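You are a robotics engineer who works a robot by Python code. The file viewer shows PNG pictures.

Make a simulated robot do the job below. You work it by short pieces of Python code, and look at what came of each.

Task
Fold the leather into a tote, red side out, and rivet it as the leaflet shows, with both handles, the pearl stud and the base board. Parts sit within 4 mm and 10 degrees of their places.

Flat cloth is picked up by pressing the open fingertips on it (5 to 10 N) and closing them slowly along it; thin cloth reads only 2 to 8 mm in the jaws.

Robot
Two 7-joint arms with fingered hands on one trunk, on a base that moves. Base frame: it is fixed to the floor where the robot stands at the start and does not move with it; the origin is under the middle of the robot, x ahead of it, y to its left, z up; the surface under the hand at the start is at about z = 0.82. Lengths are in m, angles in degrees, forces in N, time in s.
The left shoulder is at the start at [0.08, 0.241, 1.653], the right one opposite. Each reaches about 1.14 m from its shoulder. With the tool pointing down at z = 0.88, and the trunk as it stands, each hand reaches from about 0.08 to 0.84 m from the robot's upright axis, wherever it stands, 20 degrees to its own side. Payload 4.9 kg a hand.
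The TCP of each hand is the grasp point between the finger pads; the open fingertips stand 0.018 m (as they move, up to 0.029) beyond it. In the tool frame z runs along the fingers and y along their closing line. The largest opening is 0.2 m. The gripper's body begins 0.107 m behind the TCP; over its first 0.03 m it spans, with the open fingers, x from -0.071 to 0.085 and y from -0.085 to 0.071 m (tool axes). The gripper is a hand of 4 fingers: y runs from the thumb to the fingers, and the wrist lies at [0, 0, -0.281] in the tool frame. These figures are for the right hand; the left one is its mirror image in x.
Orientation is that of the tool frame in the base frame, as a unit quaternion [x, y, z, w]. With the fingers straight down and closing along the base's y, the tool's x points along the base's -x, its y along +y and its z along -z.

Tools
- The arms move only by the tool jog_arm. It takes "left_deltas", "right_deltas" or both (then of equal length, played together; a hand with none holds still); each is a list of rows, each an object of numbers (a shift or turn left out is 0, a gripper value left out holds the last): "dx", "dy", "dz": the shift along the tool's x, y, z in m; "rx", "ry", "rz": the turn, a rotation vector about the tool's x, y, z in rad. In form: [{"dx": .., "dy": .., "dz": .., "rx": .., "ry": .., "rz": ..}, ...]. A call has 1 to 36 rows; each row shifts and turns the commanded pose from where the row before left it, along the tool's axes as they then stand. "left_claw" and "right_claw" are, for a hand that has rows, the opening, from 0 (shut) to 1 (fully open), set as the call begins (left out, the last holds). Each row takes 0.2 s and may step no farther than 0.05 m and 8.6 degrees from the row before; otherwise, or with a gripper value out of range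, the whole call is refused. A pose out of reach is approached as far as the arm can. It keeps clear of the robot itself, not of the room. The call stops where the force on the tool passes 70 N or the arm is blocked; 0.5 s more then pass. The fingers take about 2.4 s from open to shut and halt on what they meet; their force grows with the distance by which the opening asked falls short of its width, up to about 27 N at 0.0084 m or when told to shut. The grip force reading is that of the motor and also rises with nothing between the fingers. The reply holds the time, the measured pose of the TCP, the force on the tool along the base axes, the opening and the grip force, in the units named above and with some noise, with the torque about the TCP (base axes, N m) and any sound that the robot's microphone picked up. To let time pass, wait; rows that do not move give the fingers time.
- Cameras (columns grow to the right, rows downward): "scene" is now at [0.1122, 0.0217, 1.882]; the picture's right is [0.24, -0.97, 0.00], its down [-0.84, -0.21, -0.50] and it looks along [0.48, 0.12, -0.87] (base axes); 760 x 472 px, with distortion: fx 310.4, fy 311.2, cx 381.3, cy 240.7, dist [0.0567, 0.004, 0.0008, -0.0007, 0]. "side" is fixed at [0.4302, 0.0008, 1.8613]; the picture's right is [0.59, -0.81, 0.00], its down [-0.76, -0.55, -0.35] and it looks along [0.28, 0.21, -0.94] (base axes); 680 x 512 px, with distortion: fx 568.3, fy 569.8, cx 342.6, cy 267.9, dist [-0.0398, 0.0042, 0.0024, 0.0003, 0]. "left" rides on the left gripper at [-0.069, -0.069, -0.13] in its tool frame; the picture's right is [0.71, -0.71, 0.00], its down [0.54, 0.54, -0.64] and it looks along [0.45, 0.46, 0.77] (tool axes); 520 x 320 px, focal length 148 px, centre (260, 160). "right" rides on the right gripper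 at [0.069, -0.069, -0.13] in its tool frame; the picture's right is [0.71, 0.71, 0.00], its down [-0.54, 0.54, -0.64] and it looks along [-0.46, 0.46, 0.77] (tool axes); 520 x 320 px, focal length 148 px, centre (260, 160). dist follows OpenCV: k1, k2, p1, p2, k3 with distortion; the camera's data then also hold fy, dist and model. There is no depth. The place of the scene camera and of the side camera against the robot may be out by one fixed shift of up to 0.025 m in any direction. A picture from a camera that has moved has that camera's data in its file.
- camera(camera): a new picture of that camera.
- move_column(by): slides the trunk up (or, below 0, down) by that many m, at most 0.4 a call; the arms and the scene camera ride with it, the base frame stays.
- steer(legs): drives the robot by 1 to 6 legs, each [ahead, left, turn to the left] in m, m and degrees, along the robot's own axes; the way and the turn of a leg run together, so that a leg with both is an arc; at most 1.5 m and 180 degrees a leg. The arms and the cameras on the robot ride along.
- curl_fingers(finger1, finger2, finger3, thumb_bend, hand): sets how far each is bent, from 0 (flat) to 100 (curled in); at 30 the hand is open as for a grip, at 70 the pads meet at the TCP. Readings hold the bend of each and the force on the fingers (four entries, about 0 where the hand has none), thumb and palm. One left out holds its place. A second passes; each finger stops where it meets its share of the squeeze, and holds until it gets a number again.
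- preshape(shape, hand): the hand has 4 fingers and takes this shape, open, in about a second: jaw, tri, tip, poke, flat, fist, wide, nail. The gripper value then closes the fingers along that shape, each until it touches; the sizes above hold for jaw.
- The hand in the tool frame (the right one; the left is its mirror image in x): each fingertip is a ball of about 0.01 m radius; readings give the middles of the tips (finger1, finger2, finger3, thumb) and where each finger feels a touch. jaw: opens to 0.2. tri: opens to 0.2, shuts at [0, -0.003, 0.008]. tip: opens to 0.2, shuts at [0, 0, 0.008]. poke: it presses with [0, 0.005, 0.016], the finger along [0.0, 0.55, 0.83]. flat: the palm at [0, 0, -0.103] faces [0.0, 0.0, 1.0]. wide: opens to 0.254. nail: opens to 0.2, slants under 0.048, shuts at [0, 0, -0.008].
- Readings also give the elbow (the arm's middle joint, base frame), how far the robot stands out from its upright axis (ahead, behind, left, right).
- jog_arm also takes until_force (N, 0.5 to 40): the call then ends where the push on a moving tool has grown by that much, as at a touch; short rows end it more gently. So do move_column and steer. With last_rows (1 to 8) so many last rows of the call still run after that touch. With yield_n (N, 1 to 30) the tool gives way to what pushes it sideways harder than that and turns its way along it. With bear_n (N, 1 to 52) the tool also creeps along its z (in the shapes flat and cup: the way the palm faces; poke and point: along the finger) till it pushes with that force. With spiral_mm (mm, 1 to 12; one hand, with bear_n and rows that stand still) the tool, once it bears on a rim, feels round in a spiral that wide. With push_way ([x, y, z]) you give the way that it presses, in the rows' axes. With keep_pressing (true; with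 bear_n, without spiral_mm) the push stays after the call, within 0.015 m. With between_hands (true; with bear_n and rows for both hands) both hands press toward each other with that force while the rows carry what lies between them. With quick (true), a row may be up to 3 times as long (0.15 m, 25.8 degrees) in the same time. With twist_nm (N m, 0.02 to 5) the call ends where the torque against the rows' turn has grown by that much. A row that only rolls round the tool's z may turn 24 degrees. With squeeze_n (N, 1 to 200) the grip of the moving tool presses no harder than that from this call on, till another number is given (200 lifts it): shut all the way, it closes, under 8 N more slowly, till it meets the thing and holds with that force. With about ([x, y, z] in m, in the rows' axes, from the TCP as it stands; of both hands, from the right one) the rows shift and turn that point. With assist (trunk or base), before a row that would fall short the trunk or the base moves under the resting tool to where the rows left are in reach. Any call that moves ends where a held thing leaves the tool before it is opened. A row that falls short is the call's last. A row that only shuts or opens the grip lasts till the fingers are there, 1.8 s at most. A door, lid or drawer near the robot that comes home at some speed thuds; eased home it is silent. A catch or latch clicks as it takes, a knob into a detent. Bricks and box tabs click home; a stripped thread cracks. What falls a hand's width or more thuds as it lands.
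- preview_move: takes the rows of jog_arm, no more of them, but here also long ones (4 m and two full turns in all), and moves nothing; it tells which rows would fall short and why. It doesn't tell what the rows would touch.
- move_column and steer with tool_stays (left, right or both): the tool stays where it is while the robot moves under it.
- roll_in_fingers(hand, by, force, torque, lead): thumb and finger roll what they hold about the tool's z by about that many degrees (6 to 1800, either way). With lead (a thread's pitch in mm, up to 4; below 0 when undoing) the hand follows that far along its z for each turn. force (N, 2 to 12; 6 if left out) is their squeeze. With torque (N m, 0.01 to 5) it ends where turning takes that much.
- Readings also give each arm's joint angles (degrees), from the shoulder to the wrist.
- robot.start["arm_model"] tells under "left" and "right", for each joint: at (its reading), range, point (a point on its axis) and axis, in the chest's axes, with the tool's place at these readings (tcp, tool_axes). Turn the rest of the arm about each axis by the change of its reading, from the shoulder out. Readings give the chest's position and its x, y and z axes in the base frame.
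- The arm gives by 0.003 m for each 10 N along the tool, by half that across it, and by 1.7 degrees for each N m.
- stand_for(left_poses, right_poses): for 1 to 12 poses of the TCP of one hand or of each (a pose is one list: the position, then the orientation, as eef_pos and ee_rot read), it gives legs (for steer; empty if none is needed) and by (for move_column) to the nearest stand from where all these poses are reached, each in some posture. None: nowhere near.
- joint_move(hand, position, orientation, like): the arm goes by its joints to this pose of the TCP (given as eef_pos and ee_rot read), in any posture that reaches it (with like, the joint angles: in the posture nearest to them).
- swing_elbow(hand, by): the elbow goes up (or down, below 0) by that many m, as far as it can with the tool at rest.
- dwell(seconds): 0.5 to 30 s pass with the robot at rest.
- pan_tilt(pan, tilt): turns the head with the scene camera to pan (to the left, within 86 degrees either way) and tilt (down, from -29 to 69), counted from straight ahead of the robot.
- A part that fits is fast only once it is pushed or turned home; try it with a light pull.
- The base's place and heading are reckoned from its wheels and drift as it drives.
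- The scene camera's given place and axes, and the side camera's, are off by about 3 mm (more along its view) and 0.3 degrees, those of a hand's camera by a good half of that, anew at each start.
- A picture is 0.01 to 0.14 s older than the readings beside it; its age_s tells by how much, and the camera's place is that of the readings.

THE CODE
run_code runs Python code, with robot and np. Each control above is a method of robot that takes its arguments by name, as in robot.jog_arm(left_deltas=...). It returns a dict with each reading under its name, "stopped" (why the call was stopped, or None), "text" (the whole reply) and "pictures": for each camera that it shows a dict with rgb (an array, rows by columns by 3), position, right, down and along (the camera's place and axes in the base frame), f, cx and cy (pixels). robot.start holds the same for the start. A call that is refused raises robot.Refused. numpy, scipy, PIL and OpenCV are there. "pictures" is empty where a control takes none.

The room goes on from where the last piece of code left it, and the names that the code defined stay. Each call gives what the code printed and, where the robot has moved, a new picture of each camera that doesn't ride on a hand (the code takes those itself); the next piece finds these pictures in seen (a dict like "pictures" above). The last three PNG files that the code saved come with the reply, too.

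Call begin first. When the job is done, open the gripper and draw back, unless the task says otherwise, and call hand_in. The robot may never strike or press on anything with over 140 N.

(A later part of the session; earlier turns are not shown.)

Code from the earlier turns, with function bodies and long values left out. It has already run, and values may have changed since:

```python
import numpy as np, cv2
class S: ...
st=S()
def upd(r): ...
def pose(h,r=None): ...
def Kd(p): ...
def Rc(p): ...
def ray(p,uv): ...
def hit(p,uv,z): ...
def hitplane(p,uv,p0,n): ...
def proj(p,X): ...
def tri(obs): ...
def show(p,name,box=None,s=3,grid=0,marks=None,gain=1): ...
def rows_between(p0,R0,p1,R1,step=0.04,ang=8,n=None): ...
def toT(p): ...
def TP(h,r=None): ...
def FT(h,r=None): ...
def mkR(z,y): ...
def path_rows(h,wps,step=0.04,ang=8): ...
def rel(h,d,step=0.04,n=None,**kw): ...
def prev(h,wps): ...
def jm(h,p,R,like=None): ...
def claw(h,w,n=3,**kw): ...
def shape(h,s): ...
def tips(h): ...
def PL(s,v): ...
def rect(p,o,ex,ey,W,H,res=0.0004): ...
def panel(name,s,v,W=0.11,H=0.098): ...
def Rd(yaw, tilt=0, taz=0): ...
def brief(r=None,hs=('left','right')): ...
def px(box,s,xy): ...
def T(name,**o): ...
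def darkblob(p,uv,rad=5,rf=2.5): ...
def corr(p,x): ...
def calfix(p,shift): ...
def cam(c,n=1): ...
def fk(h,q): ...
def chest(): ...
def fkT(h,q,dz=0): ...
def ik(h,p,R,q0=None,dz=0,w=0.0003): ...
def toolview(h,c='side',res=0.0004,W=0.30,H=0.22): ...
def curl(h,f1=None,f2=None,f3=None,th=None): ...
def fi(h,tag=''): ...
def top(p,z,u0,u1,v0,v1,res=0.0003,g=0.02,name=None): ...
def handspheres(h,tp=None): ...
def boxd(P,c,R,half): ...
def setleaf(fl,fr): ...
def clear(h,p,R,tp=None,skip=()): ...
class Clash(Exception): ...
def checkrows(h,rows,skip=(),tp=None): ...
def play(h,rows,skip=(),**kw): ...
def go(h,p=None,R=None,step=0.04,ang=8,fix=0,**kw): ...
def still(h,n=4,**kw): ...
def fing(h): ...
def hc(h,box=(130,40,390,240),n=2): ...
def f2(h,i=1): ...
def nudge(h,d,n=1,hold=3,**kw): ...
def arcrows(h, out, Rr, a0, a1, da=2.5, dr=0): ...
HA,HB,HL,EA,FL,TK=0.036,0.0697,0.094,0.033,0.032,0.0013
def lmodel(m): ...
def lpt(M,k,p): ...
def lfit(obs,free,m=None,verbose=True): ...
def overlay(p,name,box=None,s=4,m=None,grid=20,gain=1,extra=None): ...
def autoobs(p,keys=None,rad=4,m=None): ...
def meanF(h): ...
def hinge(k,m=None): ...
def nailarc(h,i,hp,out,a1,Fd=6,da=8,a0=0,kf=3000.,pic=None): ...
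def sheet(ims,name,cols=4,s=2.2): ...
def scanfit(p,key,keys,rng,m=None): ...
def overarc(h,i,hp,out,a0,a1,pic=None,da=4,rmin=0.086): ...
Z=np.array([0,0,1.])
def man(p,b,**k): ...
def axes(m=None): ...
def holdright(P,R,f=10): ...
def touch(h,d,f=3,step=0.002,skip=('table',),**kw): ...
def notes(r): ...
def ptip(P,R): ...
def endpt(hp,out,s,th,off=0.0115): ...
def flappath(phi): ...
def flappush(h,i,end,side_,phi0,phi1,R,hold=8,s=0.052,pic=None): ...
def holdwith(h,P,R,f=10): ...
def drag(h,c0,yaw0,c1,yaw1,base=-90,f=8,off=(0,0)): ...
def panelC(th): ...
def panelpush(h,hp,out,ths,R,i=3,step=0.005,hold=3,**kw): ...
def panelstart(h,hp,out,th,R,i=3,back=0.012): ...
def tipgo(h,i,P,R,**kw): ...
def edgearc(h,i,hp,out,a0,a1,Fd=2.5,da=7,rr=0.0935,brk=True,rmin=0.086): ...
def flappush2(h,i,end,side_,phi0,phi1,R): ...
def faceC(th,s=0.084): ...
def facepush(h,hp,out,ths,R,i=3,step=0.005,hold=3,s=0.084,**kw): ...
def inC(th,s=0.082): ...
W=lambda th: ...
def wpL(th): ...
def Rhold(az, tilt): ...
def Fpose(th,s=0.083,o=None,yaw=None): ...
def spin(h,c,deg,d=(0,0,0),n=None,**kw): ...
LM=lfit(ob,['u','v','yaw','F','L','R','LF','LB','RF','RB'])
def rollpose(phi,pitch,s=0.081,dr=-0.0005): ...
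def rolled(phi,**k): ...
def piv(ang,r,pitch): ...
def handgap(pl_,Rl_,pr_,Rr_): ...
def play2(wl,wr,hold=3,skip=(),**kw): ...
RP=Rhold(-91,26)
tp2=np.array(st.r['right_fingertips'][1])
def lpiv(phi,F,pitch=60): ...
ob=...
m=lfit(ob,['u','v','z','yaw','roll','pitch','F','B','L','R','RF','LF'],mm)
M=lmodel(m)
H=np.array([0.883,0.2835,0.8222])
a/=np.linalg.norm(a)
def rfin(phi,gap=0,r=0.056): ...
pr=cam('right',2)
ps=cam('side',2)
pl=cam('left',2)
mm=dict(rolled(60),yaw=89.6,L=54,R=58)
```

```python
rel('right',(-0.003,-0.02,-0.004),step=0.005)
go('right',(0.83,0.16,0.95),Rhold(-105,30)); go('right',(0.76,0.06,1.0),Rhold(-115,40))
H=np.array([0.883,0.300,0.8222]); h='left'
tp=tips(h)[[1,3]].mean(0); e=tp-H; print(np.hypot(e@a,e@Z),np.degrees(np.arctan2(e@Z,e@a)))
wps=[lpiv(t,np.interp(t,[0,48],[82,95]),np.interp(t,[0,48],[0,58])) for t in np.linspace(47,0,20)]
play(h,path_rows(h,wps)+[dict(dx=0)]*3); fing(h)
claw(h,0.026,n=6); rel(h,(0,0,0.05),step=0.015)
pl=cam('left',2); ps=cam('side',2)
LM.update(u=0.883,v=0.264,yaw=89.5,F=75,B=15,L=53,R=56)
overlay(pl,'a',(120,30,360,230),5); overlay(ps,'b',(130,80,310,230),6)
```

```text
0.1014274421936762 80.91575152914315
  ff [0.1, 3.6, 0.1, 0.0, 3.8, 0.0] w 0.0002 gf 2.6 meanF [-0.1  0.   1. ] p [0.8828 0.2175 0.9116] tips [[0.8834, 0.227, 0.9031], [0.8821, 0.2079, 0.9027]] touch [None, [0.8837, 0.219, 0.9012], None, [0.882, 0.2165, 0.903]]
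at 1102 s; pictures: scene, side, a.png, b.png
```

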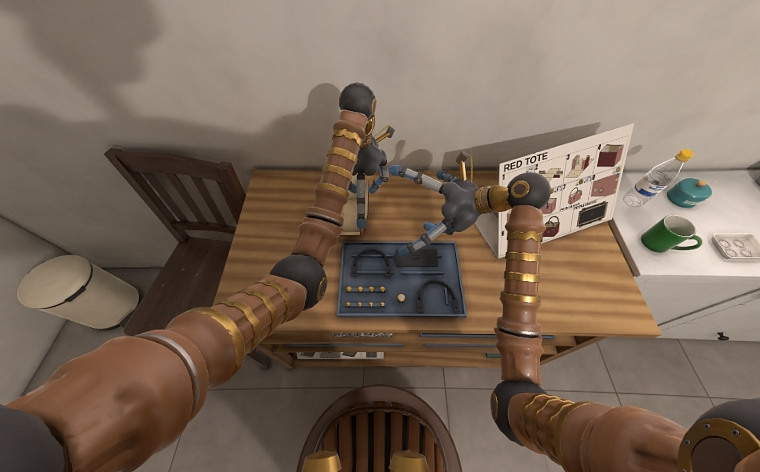

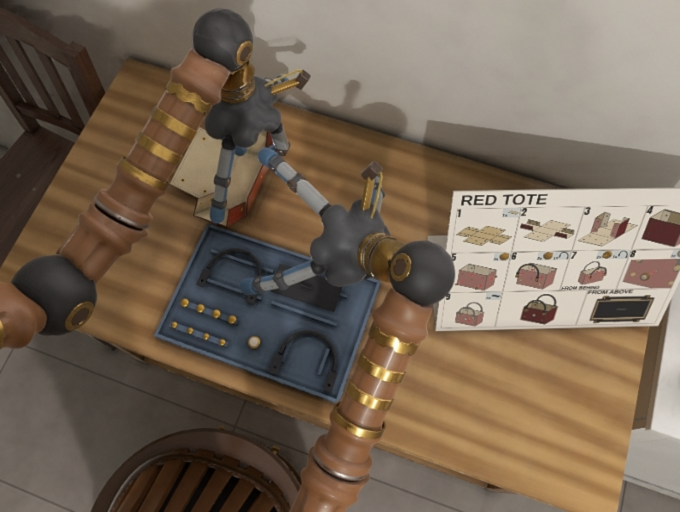

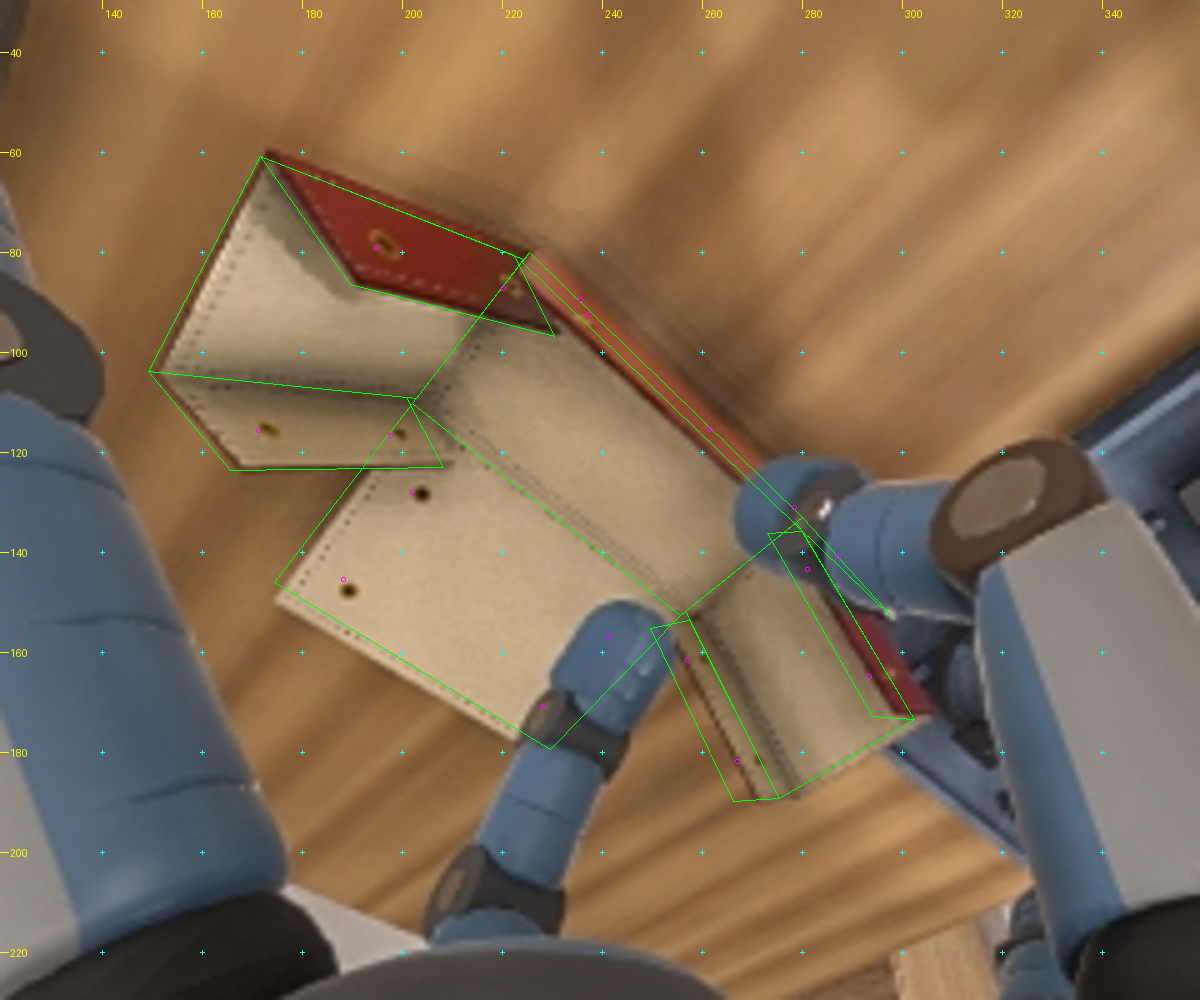

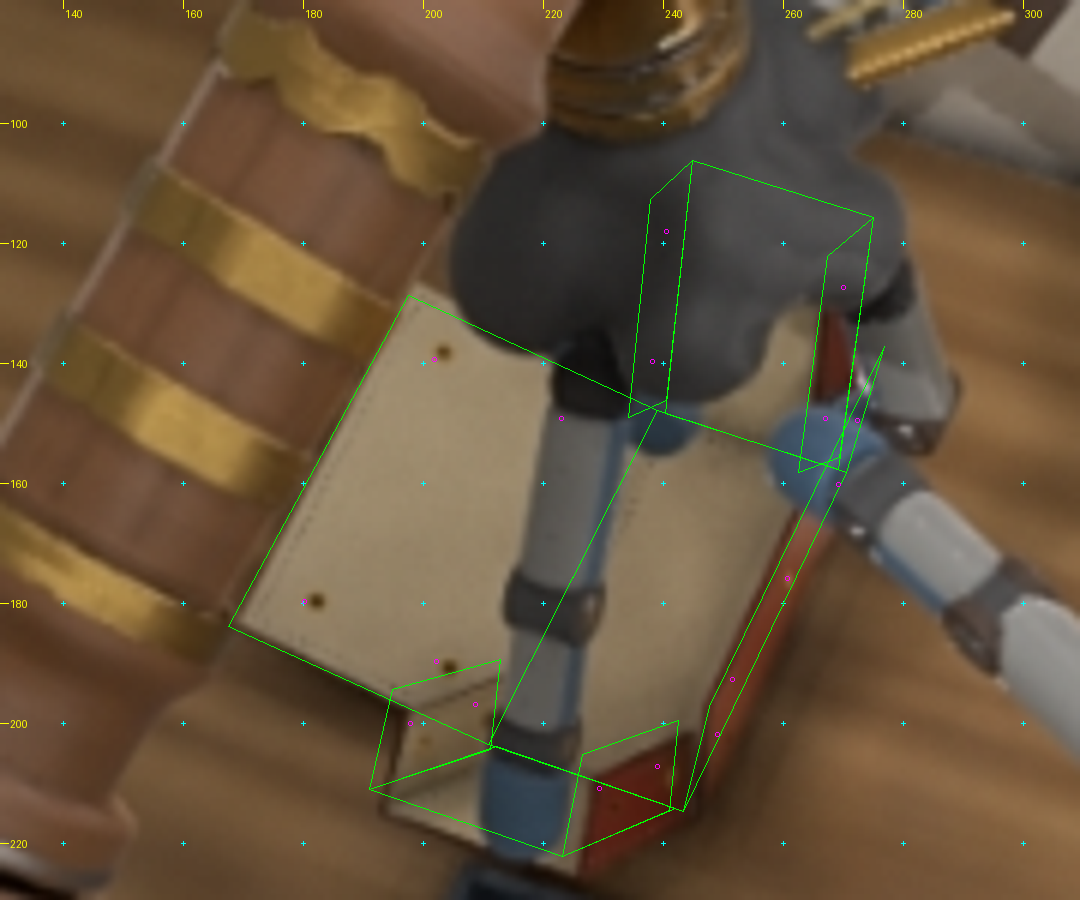

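```python
go('right',(0.70,-0.03,1.03),Rhold(-125,45))
ob=man(ps,((130,80),6),B_UR=(443,352),B_UL=(316,600),B_LL=(449,667),L_cB=(381,811),L_cF=(582,875))
ob+=man(pl,((120,30),5),B_LR=(421,494),B_UR=(348,591),RF_U=(384,244),RB_U=(268,430),RB_L=(399,434),RF_cU=(358,282),R_cF=(268,150),B_cR=(275,600),LF_U=(890,673),L_cF=(932,714),L_cB=(798,797),LB_cU=(760,799),F_cL=(892,618),RB_cU=(240,466))
LM=lfit(ob,['u','v','yaw','F','B','L','R','RF','LF','RB','LB'])
h='left'; o,a,b=axes(); Hb=o+HA*a; Hf=o-HA*a
def tool_el(el,sg=1):
    # tool at elevation el on the +a side (el>90: on the -a side); thumb toward -a / up
    g=np.radians(el); return mkR(-(a*np.cos(g)+Z*np.sin(g)),a*np.sin(g)-Z*np.cos(g))
dB=a*np.cos(np.radians(LM['B']))+Z*np.sin(np.radians(LM['B'])); PB=Hb+0.082*dB; R=tool_el(47)
claw(h,0.018,n=3)
print(PB,clear(h,ptip(PB,R),R),clear(h,ptip(PB+dB*0.03,R),R))
go(h,(0.875,0.33,0.97),tool_el(70)); go(h,ptip(PB+dB*0.03+Z*0.03,R),R); go(h,ptip(PB+dB*0.03,R),R,fix=1)
pl=cam('left',2); overlay(pl,'a',(140,50,380,230),5,extra=tips(h)[[1,3]]); brief(hs=h)
```

```text
{'u': 0.8816, 'v': 0.2599, 'yaw': 90.4, 'F': 79.1, 'B': 25.4, 'L': 50.1, 'R': 55.7, 'RF': 97.9, 'LF': 94.3, 'RB': 88.6, 'LB': 88.6} err [0.2 0.2 0.1 0.3 0.9 0.2 0.2 0.6 0.3 0.1 0.7 1.1 0.2 0.3 0.4 0.8 0.4 1.2 0.2]
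[0.8808 0.37   0.8575] {'wall': 0.05756526901417496, 'table': 0.011163199698051112, 'tray': 0.09293844609363781, 'chairback': 0.05044690379781806, 'cabinet': 0.9614254739831378, 'leaflet': 0.5194964044891982, 'leafbase': 0.4792049296617427, 'trayin': 0.10480554339560268, 'other': 0.3769352382842303} {'wall': 0.05777750358494787, 'table': 0.02404951471144721, 'tray': 0.12287028723675529, 'chairback': 0.0378302948397453, 'cabinet': 0.9885160229229892, 'leaflet': 0.5425066647109629, 'leafbase': 0.5077040728320595, 'trayin': 0.13421045480841093, 'other': 0.3929244122256529}
t=1110.1 stopped=None
 left p=[0.8801 0.402  0.8763] z=[ 0.004 -0.682 -0.732] y=[-0.003  0.732 -0.682] F=[-0.2  0.3 -0.1] w=0.0176 gf=0.1 ff=[0.1, 0.0, 0.0, 0.1, 0.0, 0.0] J=[   3   34   22   60   29 -107   74]
at 1110 s; pictures: scene, side, a.png
```

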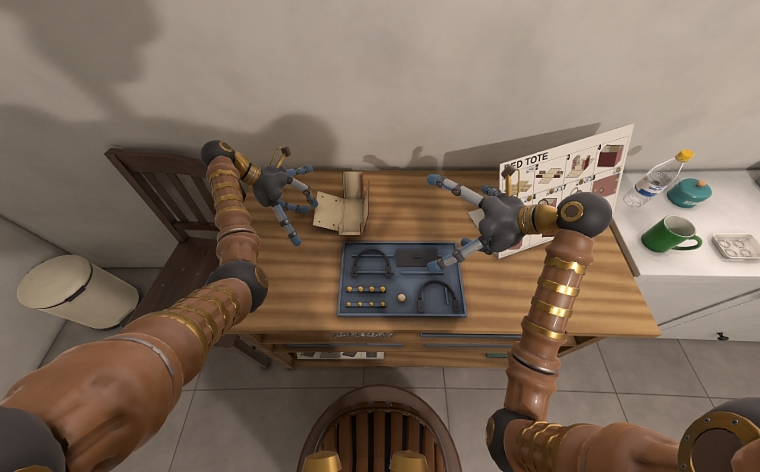

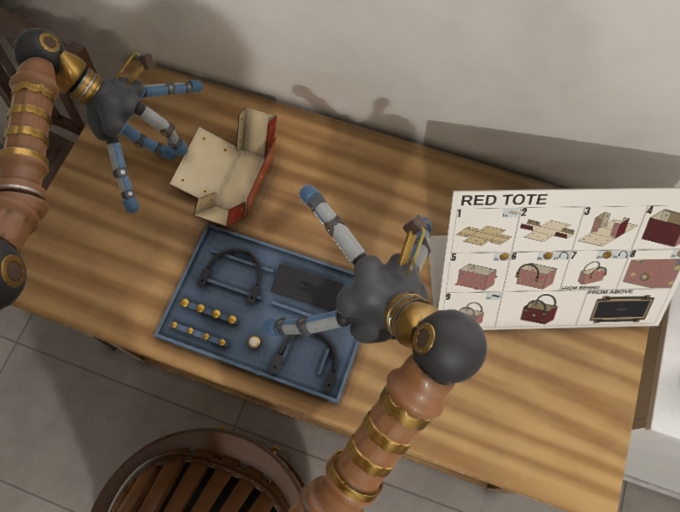

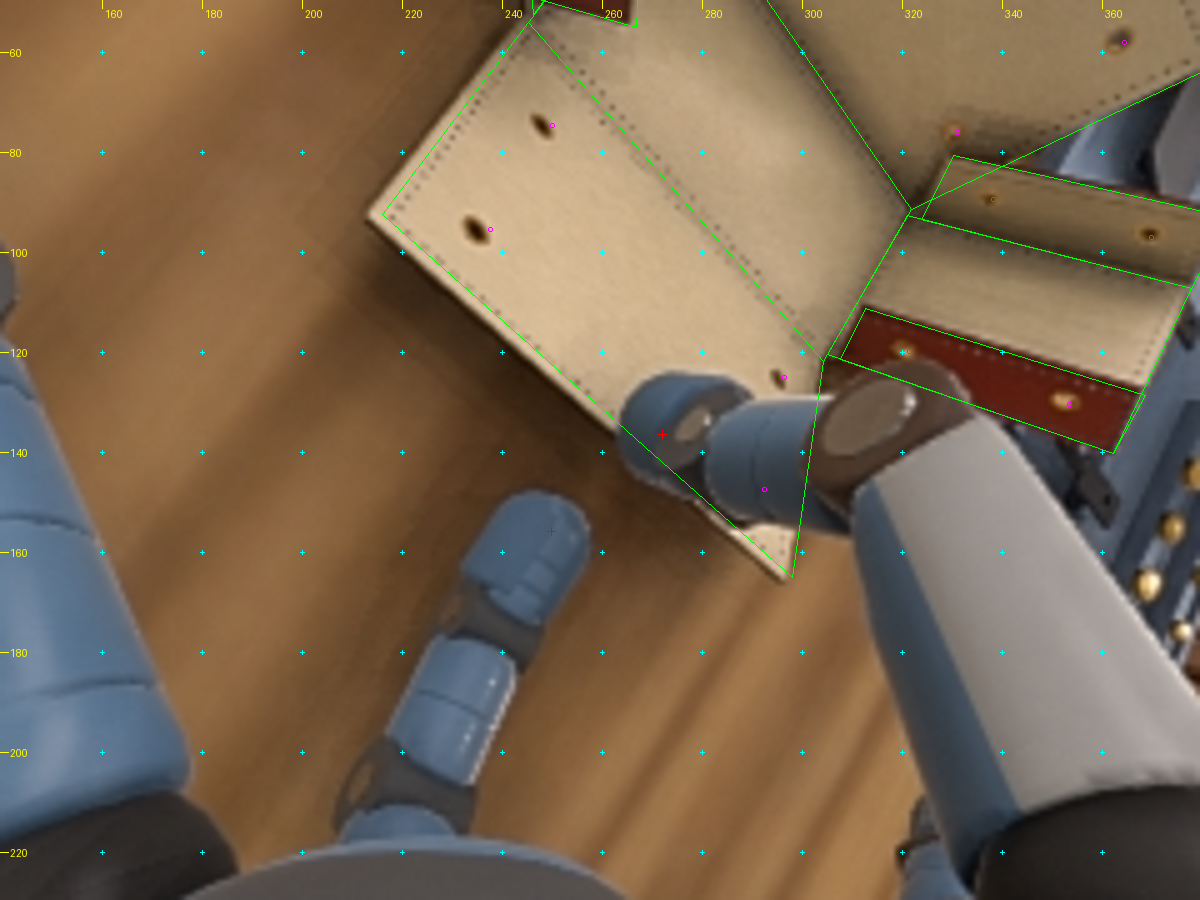

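```python
h='left'
r=upd(robot.move_column(by=0.05,tool_stays='both')); notes(r); print(chest()[0])
R=tool_el(47); go(h,ptip(PB+dB*0.025,R),R,fix=1); go(h,ptip(PB,R),R,step=0.008,fix=1)
claw(h,0,n=8,squeeze_n=2.5); fing(h)
def tipov(psi,B,el,Hf=Hf):
    f=np.radians(psi); g=np.radians(psi+B); R=tool_el(el)
    return ptip(Hf+0.072*(a*np.cos(f)+Z*np.sin(f))+0.081*(a*np.cos(g)+Z*np.sin(g)),R),R
W1=[tipov(0,B_,47) for B_ in (29,33,37)]+[tipov(t,np.interp(t,[0,60,90],[37,30,30]),np.interp(t,[0,15,70,90],[47,50,88,92])) for t in np.arange(2.5,90.1,2.5)]
print(ik(h,*W1[-1],q0=st.r['left_joint angles']))
play(h,path_rows(h,W1[:23])+[dict(dx=0)]*3); fing(h)
pl=cam('left',2); ps=cam('side',2)
def tipped(psi,Hf=Hf,**k):
    f=np.radians(psi); c=Hf+HA*(a*np.cos(f)+Z*np.sin(f)); return dict(LM,u=c[0],v=c[1],z=c[2],roll=0,pitch=-psi,**k)
overlay(pl,'a',(140,50,380,230),5,m=tipped(50,B=31)); overlay(ps,'b',(150,80,330,230),6,m=tipped(50,B=31))
```

```text
[0.1355 0.1679 1.507 ]
  ff [0.0, 3.6, 0.1, 0.1, 3.8, 0.0] w 0.0001 gf 2.3 meanF [-0.1  0.3  0.2] p [0.88   0.3767 0.8635] tips [[0.8803, 0.379, 0.849], [0.8805, 0.3645, 0.8617]] touch [None, [0.8795, 0.3754, 0.8565], None, [0.8805, 0.3678, 0.8548]]
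(array([ -20.5095,   37.4586,    1.7442,   68.8832,   -3.0443, -106.8831,  108.3754]), np.float64(1.7640035658717715e-06), np.float64(0.0013249921619134222))
  ff [0.0, 3.6, 0.1, 0.0, 3.5, 0.0] w 0.0001 gf 2.9 meanF [-0.2 -0.   0.4] p [0.8821 0.2835 0.9656] tips [[0.8826, 0.2903, 0.9546], [0.8825, 0.2736, 0.9583]] touch [None, [0.8821, 0.2829, 0.9553], None, [0.8815, 0.2815, 0.958]]
at 1122 s; pictures: scene, side, a.png, b.png
```

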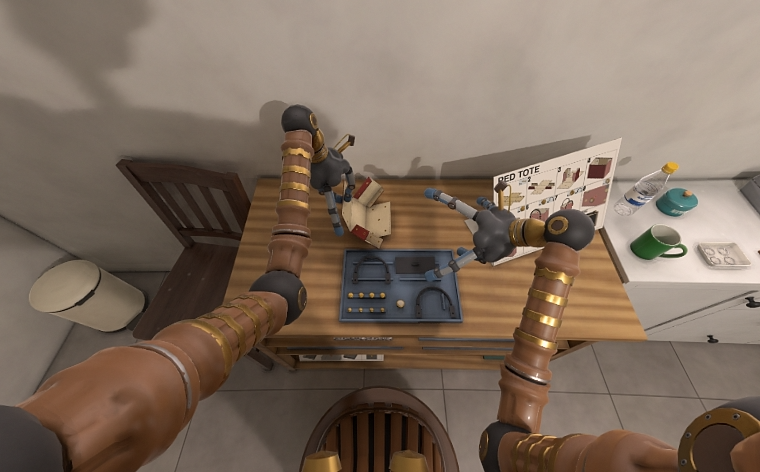

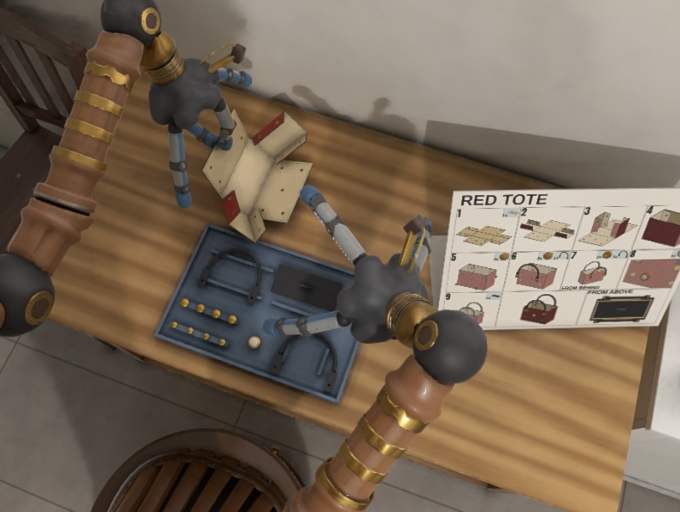

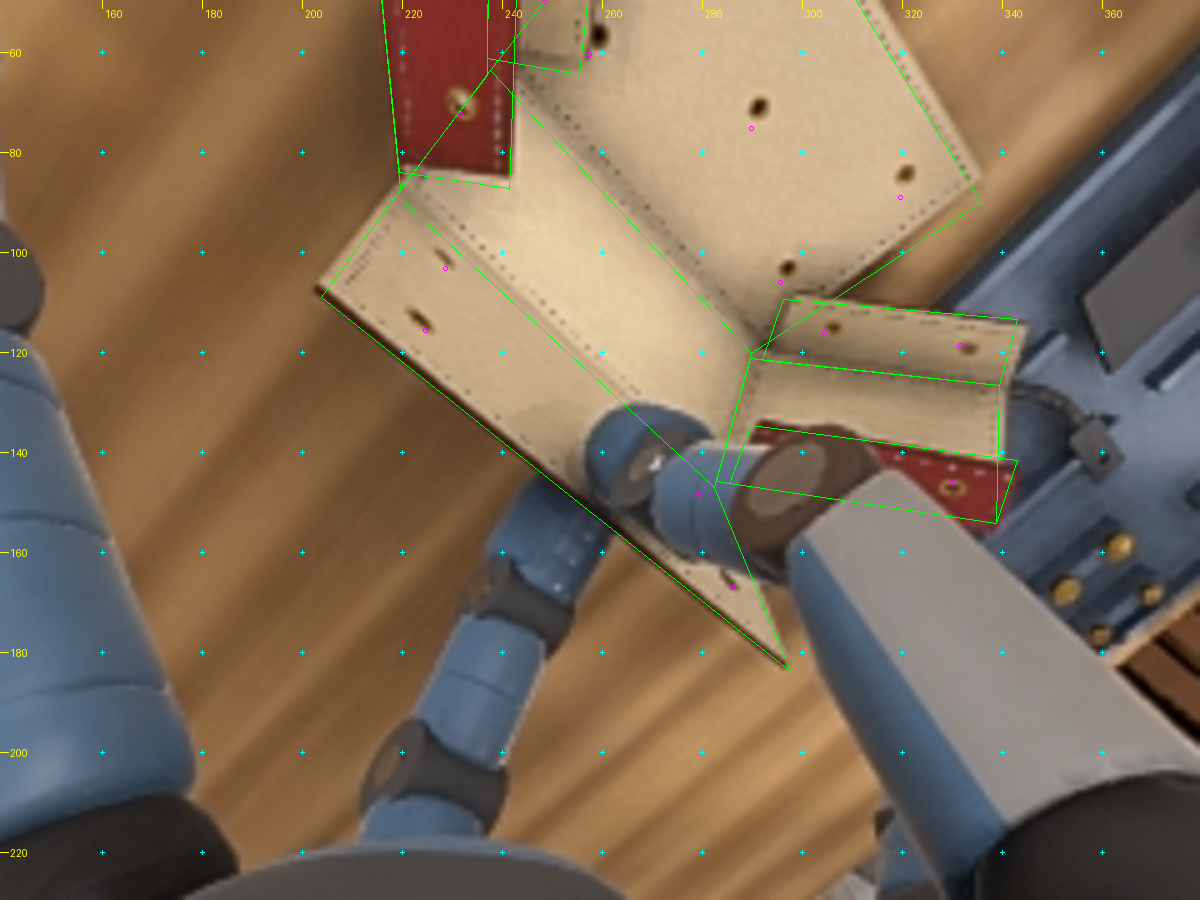

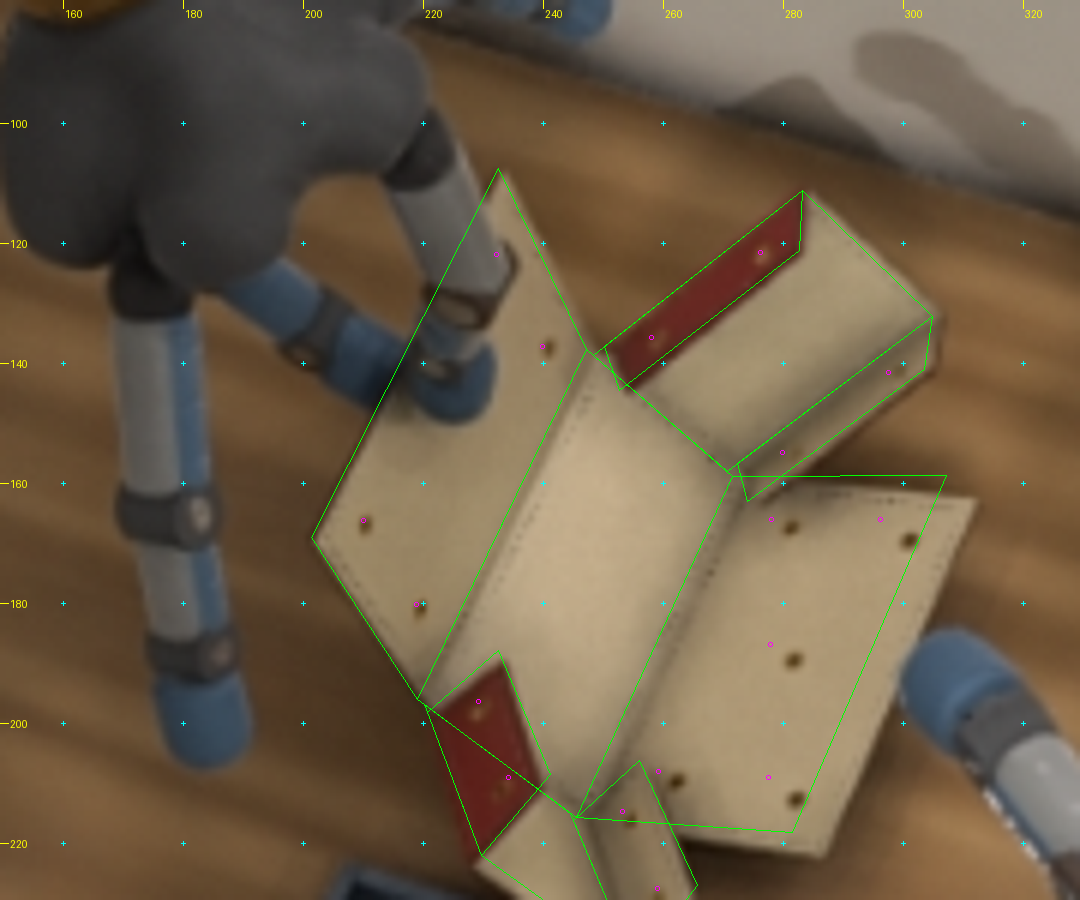

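```python
h='left'
play(h,path_rows(h,W1[23:29]))
R=tool_el(92); p=TP(h)[0]
go(h,(0.882,0.215,1.012),R,step=0.005); still(h,4); fing(h); brief(hs=h)
s0=cam('side')
go(h,(0.87,0.365,1.012),R,step=0.012); still(h,4)
pl=cam('left',2); ps=cam('side',2)
Hf2=np.array([0.87,0.40,0.857])
overlay(pl,'a',(140,50,380,230),5,m=tipped(90,Hf2,B=25)); overlay(ps,'b',(100,60,300,230),5,m=tipped(90,Hf2,B=25))
```

```text
ff [0.0, 3.5, 0.1, 0.1, 3.7, 0.0] w 0.0001 gf 2.4 meanF [-0.1  0.1 -0.3] p [0.8819 0.2151 1.0127] tips [[0.8824, 0.225, 1.0043], [0.8824, 0.2079, 1.0027]] touch [None, [0.8811, 0.2168, 1.0029], None, [0.8823, 0.2153, 1.0048]]
t=1127.4 stopped=None
 left p=[0.8819 0.2151 1.0127] z=[-0.     0.042 -0.999] y=[-0.01   0.999  0.042] F=[ 1.   1.1 -0.3] w=0.0001 gf=2.4 ff=[0.0, 3.5, 0.1, 0.1, 3.7, 0.0] J=[ -18   37    1   76   -3 -113  106]
at 1132 s; pictures: scene, side, a.png, b.png
```

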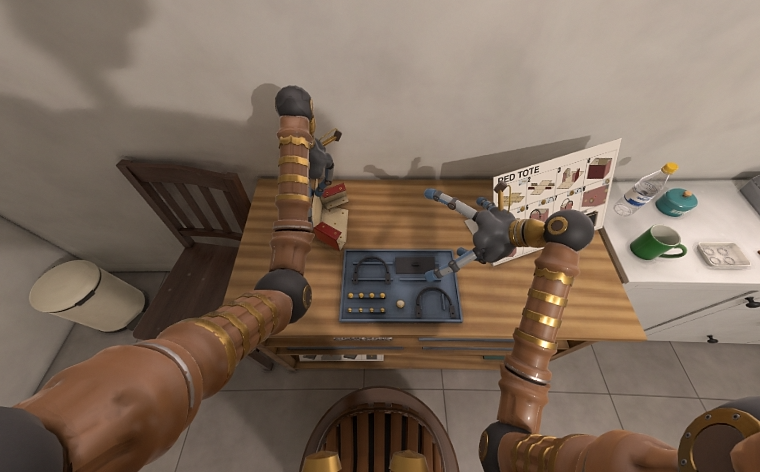

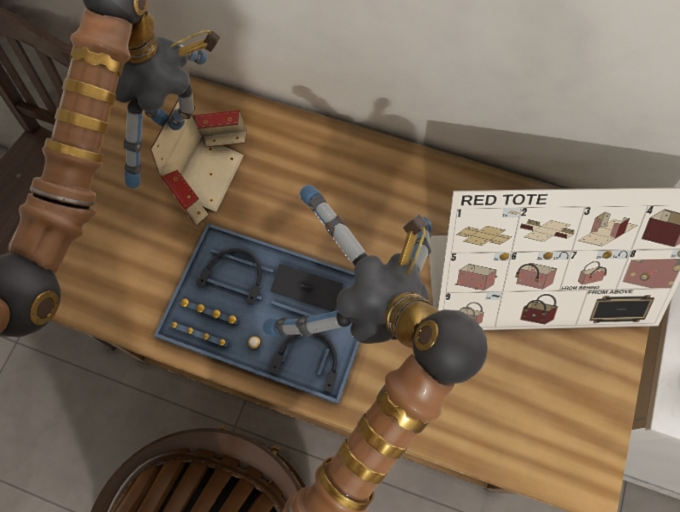

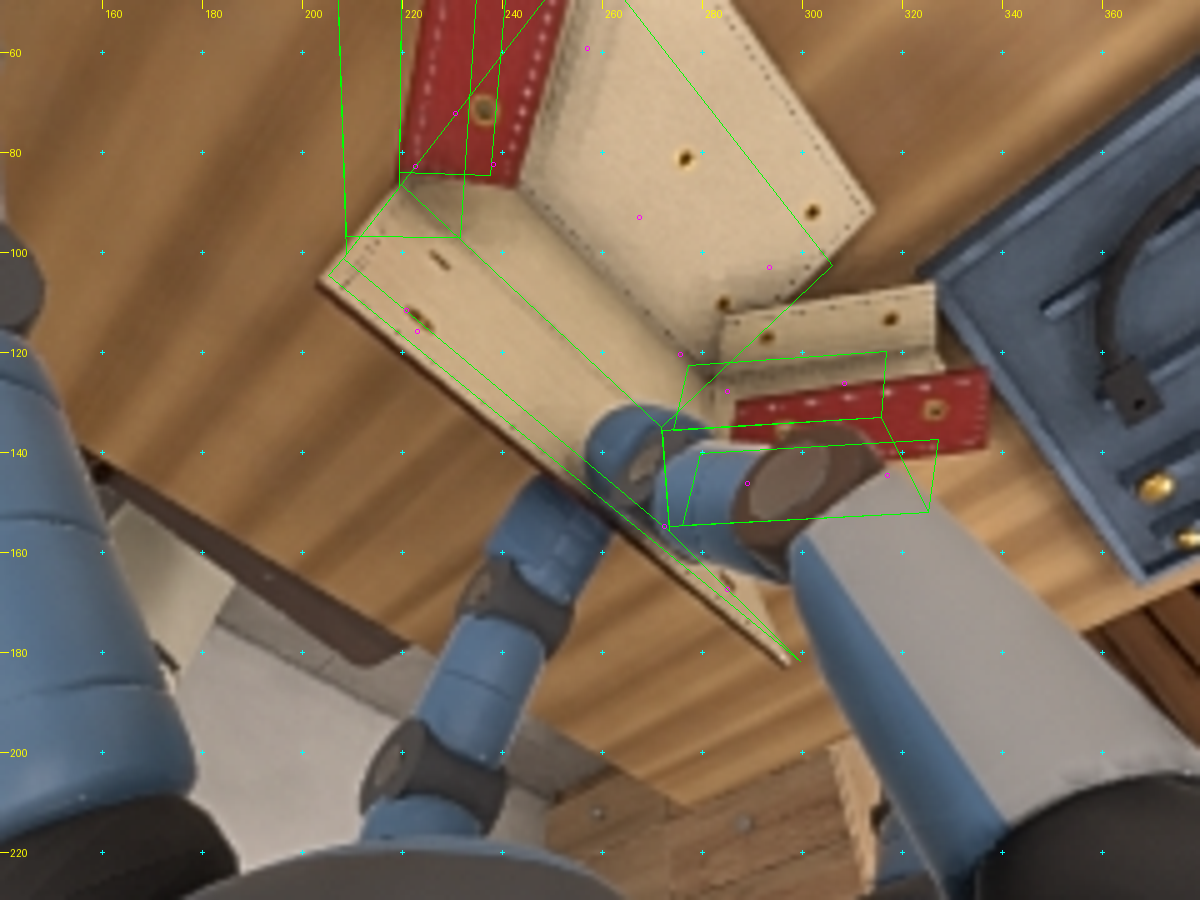

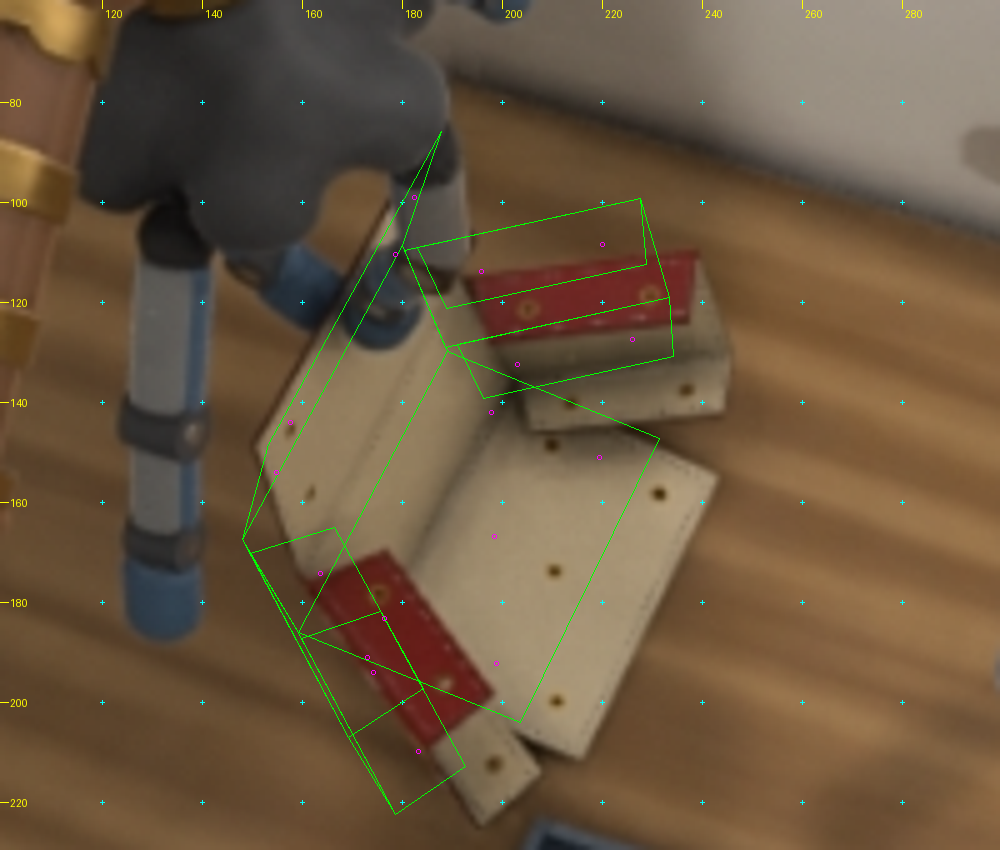

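```python
ob=man(ps,((100,60),5),F_LR=(551,444),F_UR=(659,494),F_C=(554,571),F_UL=(556,701),F_cR=(718,478),F_cL=(582,759),LF_U=(493,764),RF_U=(686,389),RB_U=(650,296),RB_L=(528,309),LB_L=(378,593),LB_U=(445,685),B_UL=(290,430),B_LL=(310,493),B_cL=(254,447))
ob+=man(pl,((140,50),5),F_C=(685,158),F_UL=(812,212),F_LL=(723,303),LF_U=(890,319),LF_L=(766,337),LB_U=(935,410),RB_L=(484,109),B_UR=(420,320),B_LR=(439,260),B_cR=(318,283),B_cL=(790,664))
m=lfit(ob,['u','v','z','yaw','roll','pitch','F','B','L','R','RF','LF','RB','LB'],tipped(75,Hf2,B=25))
M=lmodel(m); print(np.array(M[2]['F']),np.array(M[2]['B']),M[0]['L_cF'])
```

```text
{'u': 0.8705, 'v': 0.3772, 'z': 0.8831, 'yaw': 89.8, 'roll': 0.3, 'pitch': -87.0, 'F': 70.9, 'B': 11.3, 'L': 56.0, 'R': 64.3, 'RF': 96.8, 'LF': 90.2, 'RB': 89.9, 'LB': 90.7} err [0.4 0.2 0.2 0.4 0.3 0.4 0.2 0.1 0.4 0.4 0.6 0.4 0.9 0.8 1.2 0.2 0.2 0.1 0.3 0.1 0.5 0.5 0.7 0.8 0.5 1.2]
[[0.8008 0.3752 0.8472]
 [0.801  0.2849 0.8212]
 [0.9404 0.2851 0.8212]
 [0.9402 0.3755 0.8472]] [[0.8008 0.379  0.9191]
 [0.8009 0.3656 1.0121]
 [0.9403 0.3658 1.0121]
 [0.9402 0.3793 0.9191]] [0.7484 0.2975 0.8543]
at 1132 s; pictures: none, as the robot has not moved
```

```python
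h='left'; R=tool_el(92)
go(h,(0.87,0.385,1.012),R,step=0.008)
Hf2=np.array([0.87,0.398,0.8222])
go(h,*tipov(88,16,92,Hf2),step=0.005); go(h,*tipov(90,24,94,Hf2),step=0.004); go(h,*tipov(90,36,96,Hf2),step=0.004); still(h,3); fing(h)
claw(h,0.03,n=6); fing(h)
rel(h,(0,0.0,0.04),step=0.01); go(h,(0.80,0.45,1.06),Rd(-20,15,0))
shape('right','tip'); claw('right',0.03,n=8)
ps=cam('side',2); pl=cam('left',2)
m=tipped(90,Hf2,B=22,F=90,L=56,R=64); m['yaw']=89.8
overlay(ps,'b',(100,60,300,230),5,m=m); overlay(pl,'a',(100,20,380,230),4,m=m)
```

```text
ff [0.1, 8.1, 0.0, 0.0, 6.5, 0.0] w 0.0001 gf 2.7 meanF [-0.4 -0.1  2.9] p [0.8712 0.3494 0.9676] tips [[0.8717, 0.3598, 0.9598], [0.871, 0.3418, 0.9563]] touch [None, [0.8706, 0.3554, 0.9557], None, [0.8706, 0.3437, 0.9657]]
  ff [0.1, 0.1, 0.1, 0.0, 0.1, 0.1] w 0.0286 gf 0.1 meanF [-0.1 -0.1  0.7] p [0.8715 0.3499 0.9678] tips [[0.8714, 0.3756, 0.9629], [0.8713, 0.3265, 0.9571]] touch []
at 1149 s; pictures: scene, side, b.png, a.png
```

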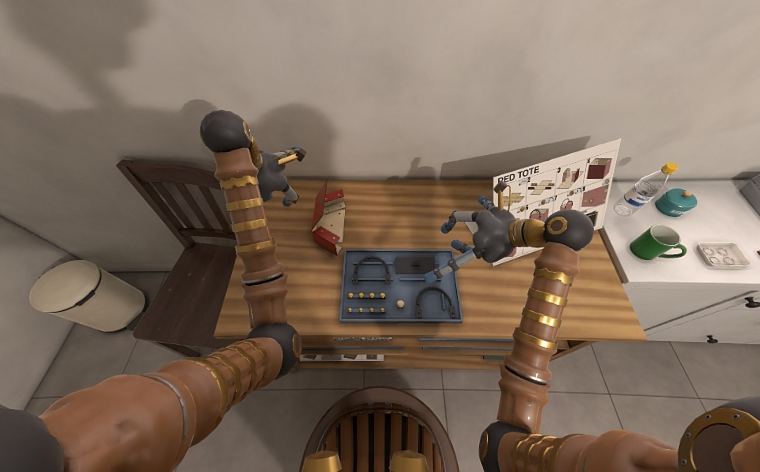

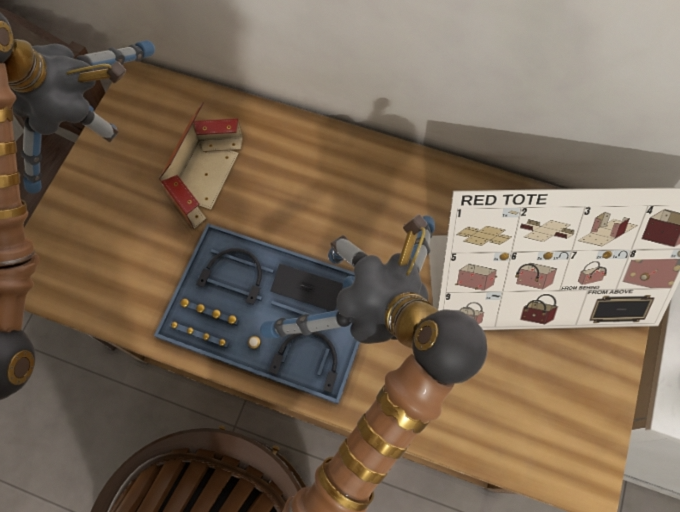

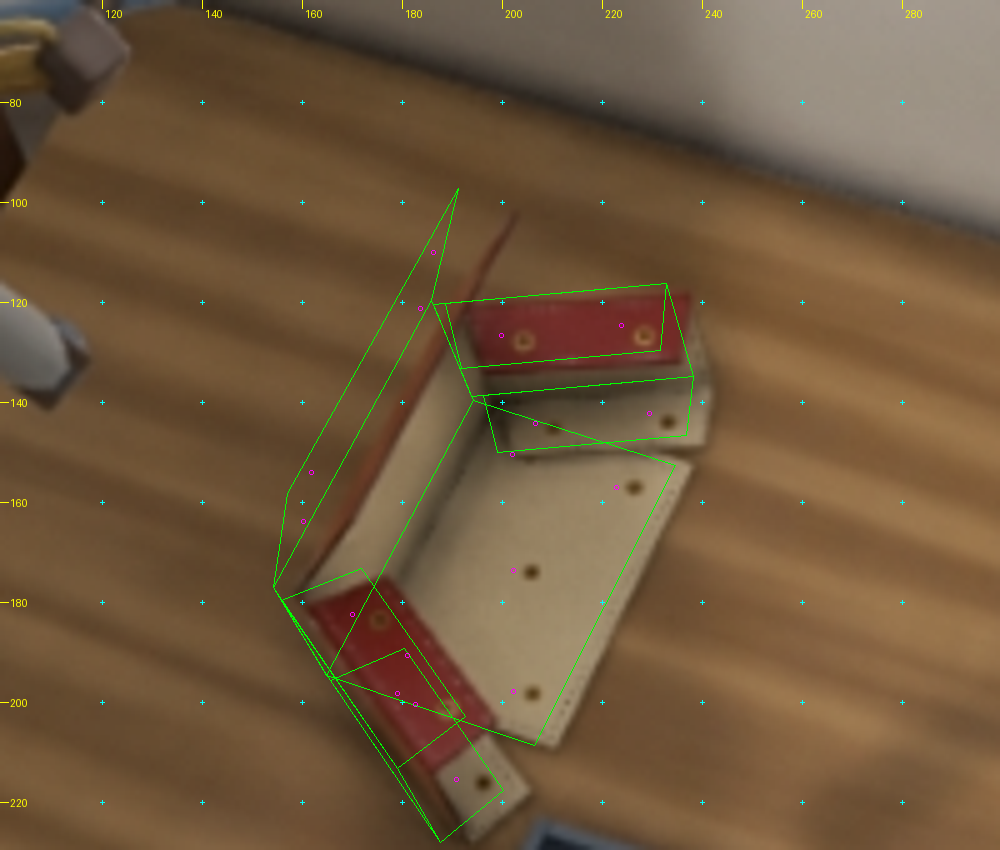

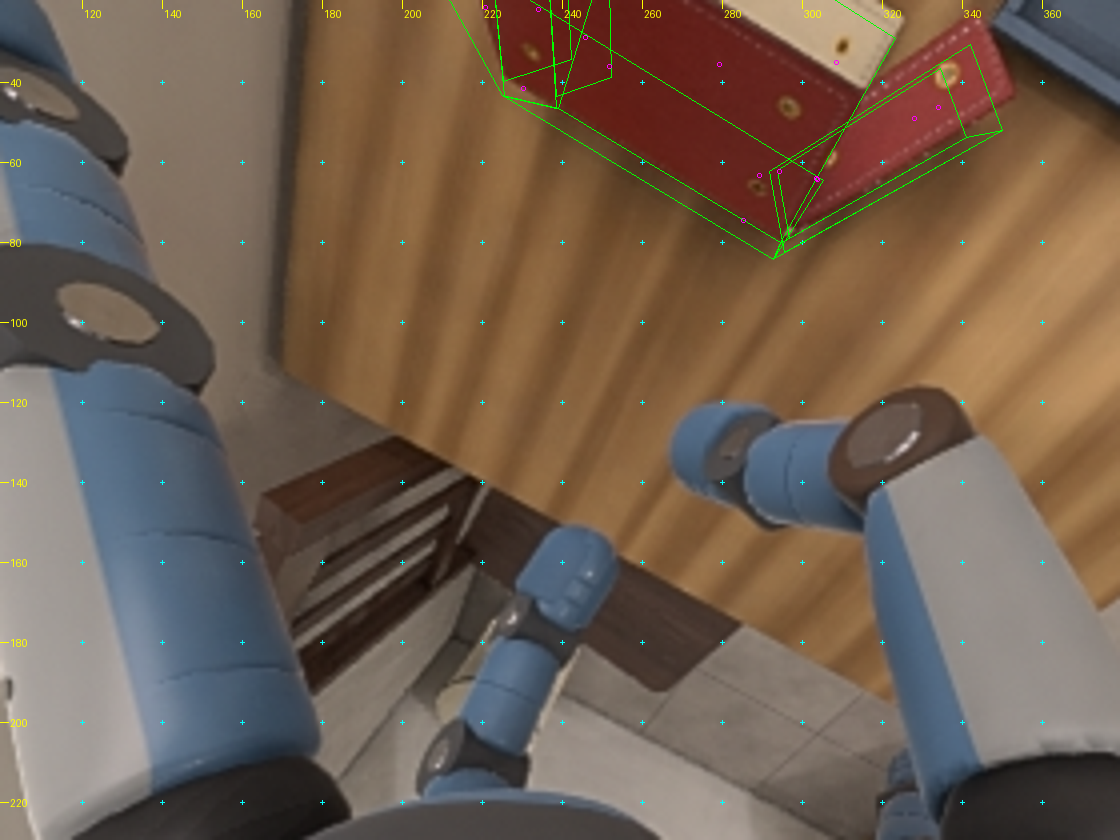

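```python
ob=man(ps,((100,60),5),F_UR=(634,488),F_C=(531,572),F_UL=(532,693),F_cR=(693,463),F_cL=(557,747),LF_U=(483,783),RF_U=(668,422),RB_U=(644,335),RB_L=(523,341),LB_L=(379,620),LB_U=(451,708),B_cR=(516,210))
ob+=man(pl,((100,20),4),B_UL=(789,107),B_LL=(757,186),B_LR=(532,51),F_UL=(842,46),LB_U=(946,74),LB_cU=(980,20),L_cB=(1014,96))
m=lfit(ob,['u','v','yaw','pitch','B','L','R','RB','LB'],m); LS=m
h='left'
go(h,(0.66,0.36,1.0),Rd(-70,10,0)); shape(h,'nail'); claw(h,0.022,n=8)
V=[]
for P,R in [((0.58,0.30,0.90),Rd(-110)),((0.557,0.235,0.885),Rd(-110)),((0.56,0.25,0.90),Rd(-50))]:
    go(h,P,R); still(h,2); V.append(cam(h,3)); brief(hs=h)
sheet([v['rgb'][20:220,130:410] for v in V],'a',2,2.7); print(st.r['left_fingertips'],st.r['left_bend'])
```

```text
{'u': 0.8718, 'v': 0.3902, 'yaw': 90.1, 'pitch': -91.1, 'B': 30.0, 'L': 56.5, 'R': 65.6, 'RB': 91.6, 'LB': 98.4} err [0.5 0.3 0.2 0.7 0.6 0.9 0.5 0.4 0.3 0.2 1.6 0.4 0.4 0.2 0.5 1.  0.8 1.7 0.3]
t=1160.6 stopped=None
 left p=[0.5799 0.3009 0.9004] z=[-0.002  0.008 -1.   ] y=[ 0.938 -0.347 -0.004] F=[-0.2  0.2  0. ] w=0.0232 gf=0.0 ff=[0.1, 0.0, 0.0, 0.0, 0.0, 0.0] J=[-107   31  114  120  -30 -104  -39]
t=1162.1 stopped=None
 left p=[0.5559 0.2343 0.8872] z=[-0.004  0.    -1.   ] y=[ 0.938 -0.345 -0.004] F=[-0.3 -0.9  0. ] w=0.0232 gf=0.1 ff=[0.1, 0.0, 0.0, 0.2, 0.0, 0.0] J=[-107   44  116  118  -39  -94  -41]
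t=1164.7 stopped=None
 left p=[0.5604 0.2507 0.898 ] z=[ 0.004 -0.005 -1.   ] y=[ 0.761  0.648 -0.   ] F=[-0.2 -0.1  0.3] w=0.0232 gf=0.1 ff=[0.0, 0.0, 0.1, 0.1, 0.0, 0.1] J=[-100   52  119  120  -43  -89    9]
[[-0.1457, -0.0003, -0.0131], [0.0001, 0.0211, -0.0085], [0.1462, 0.0, -0.0123], [0.0002, -0.0207, -0.0079]] [0.0, 71.0, 0.0, 60.0]
at 1165 s; pictures: scene, side, a.png
```

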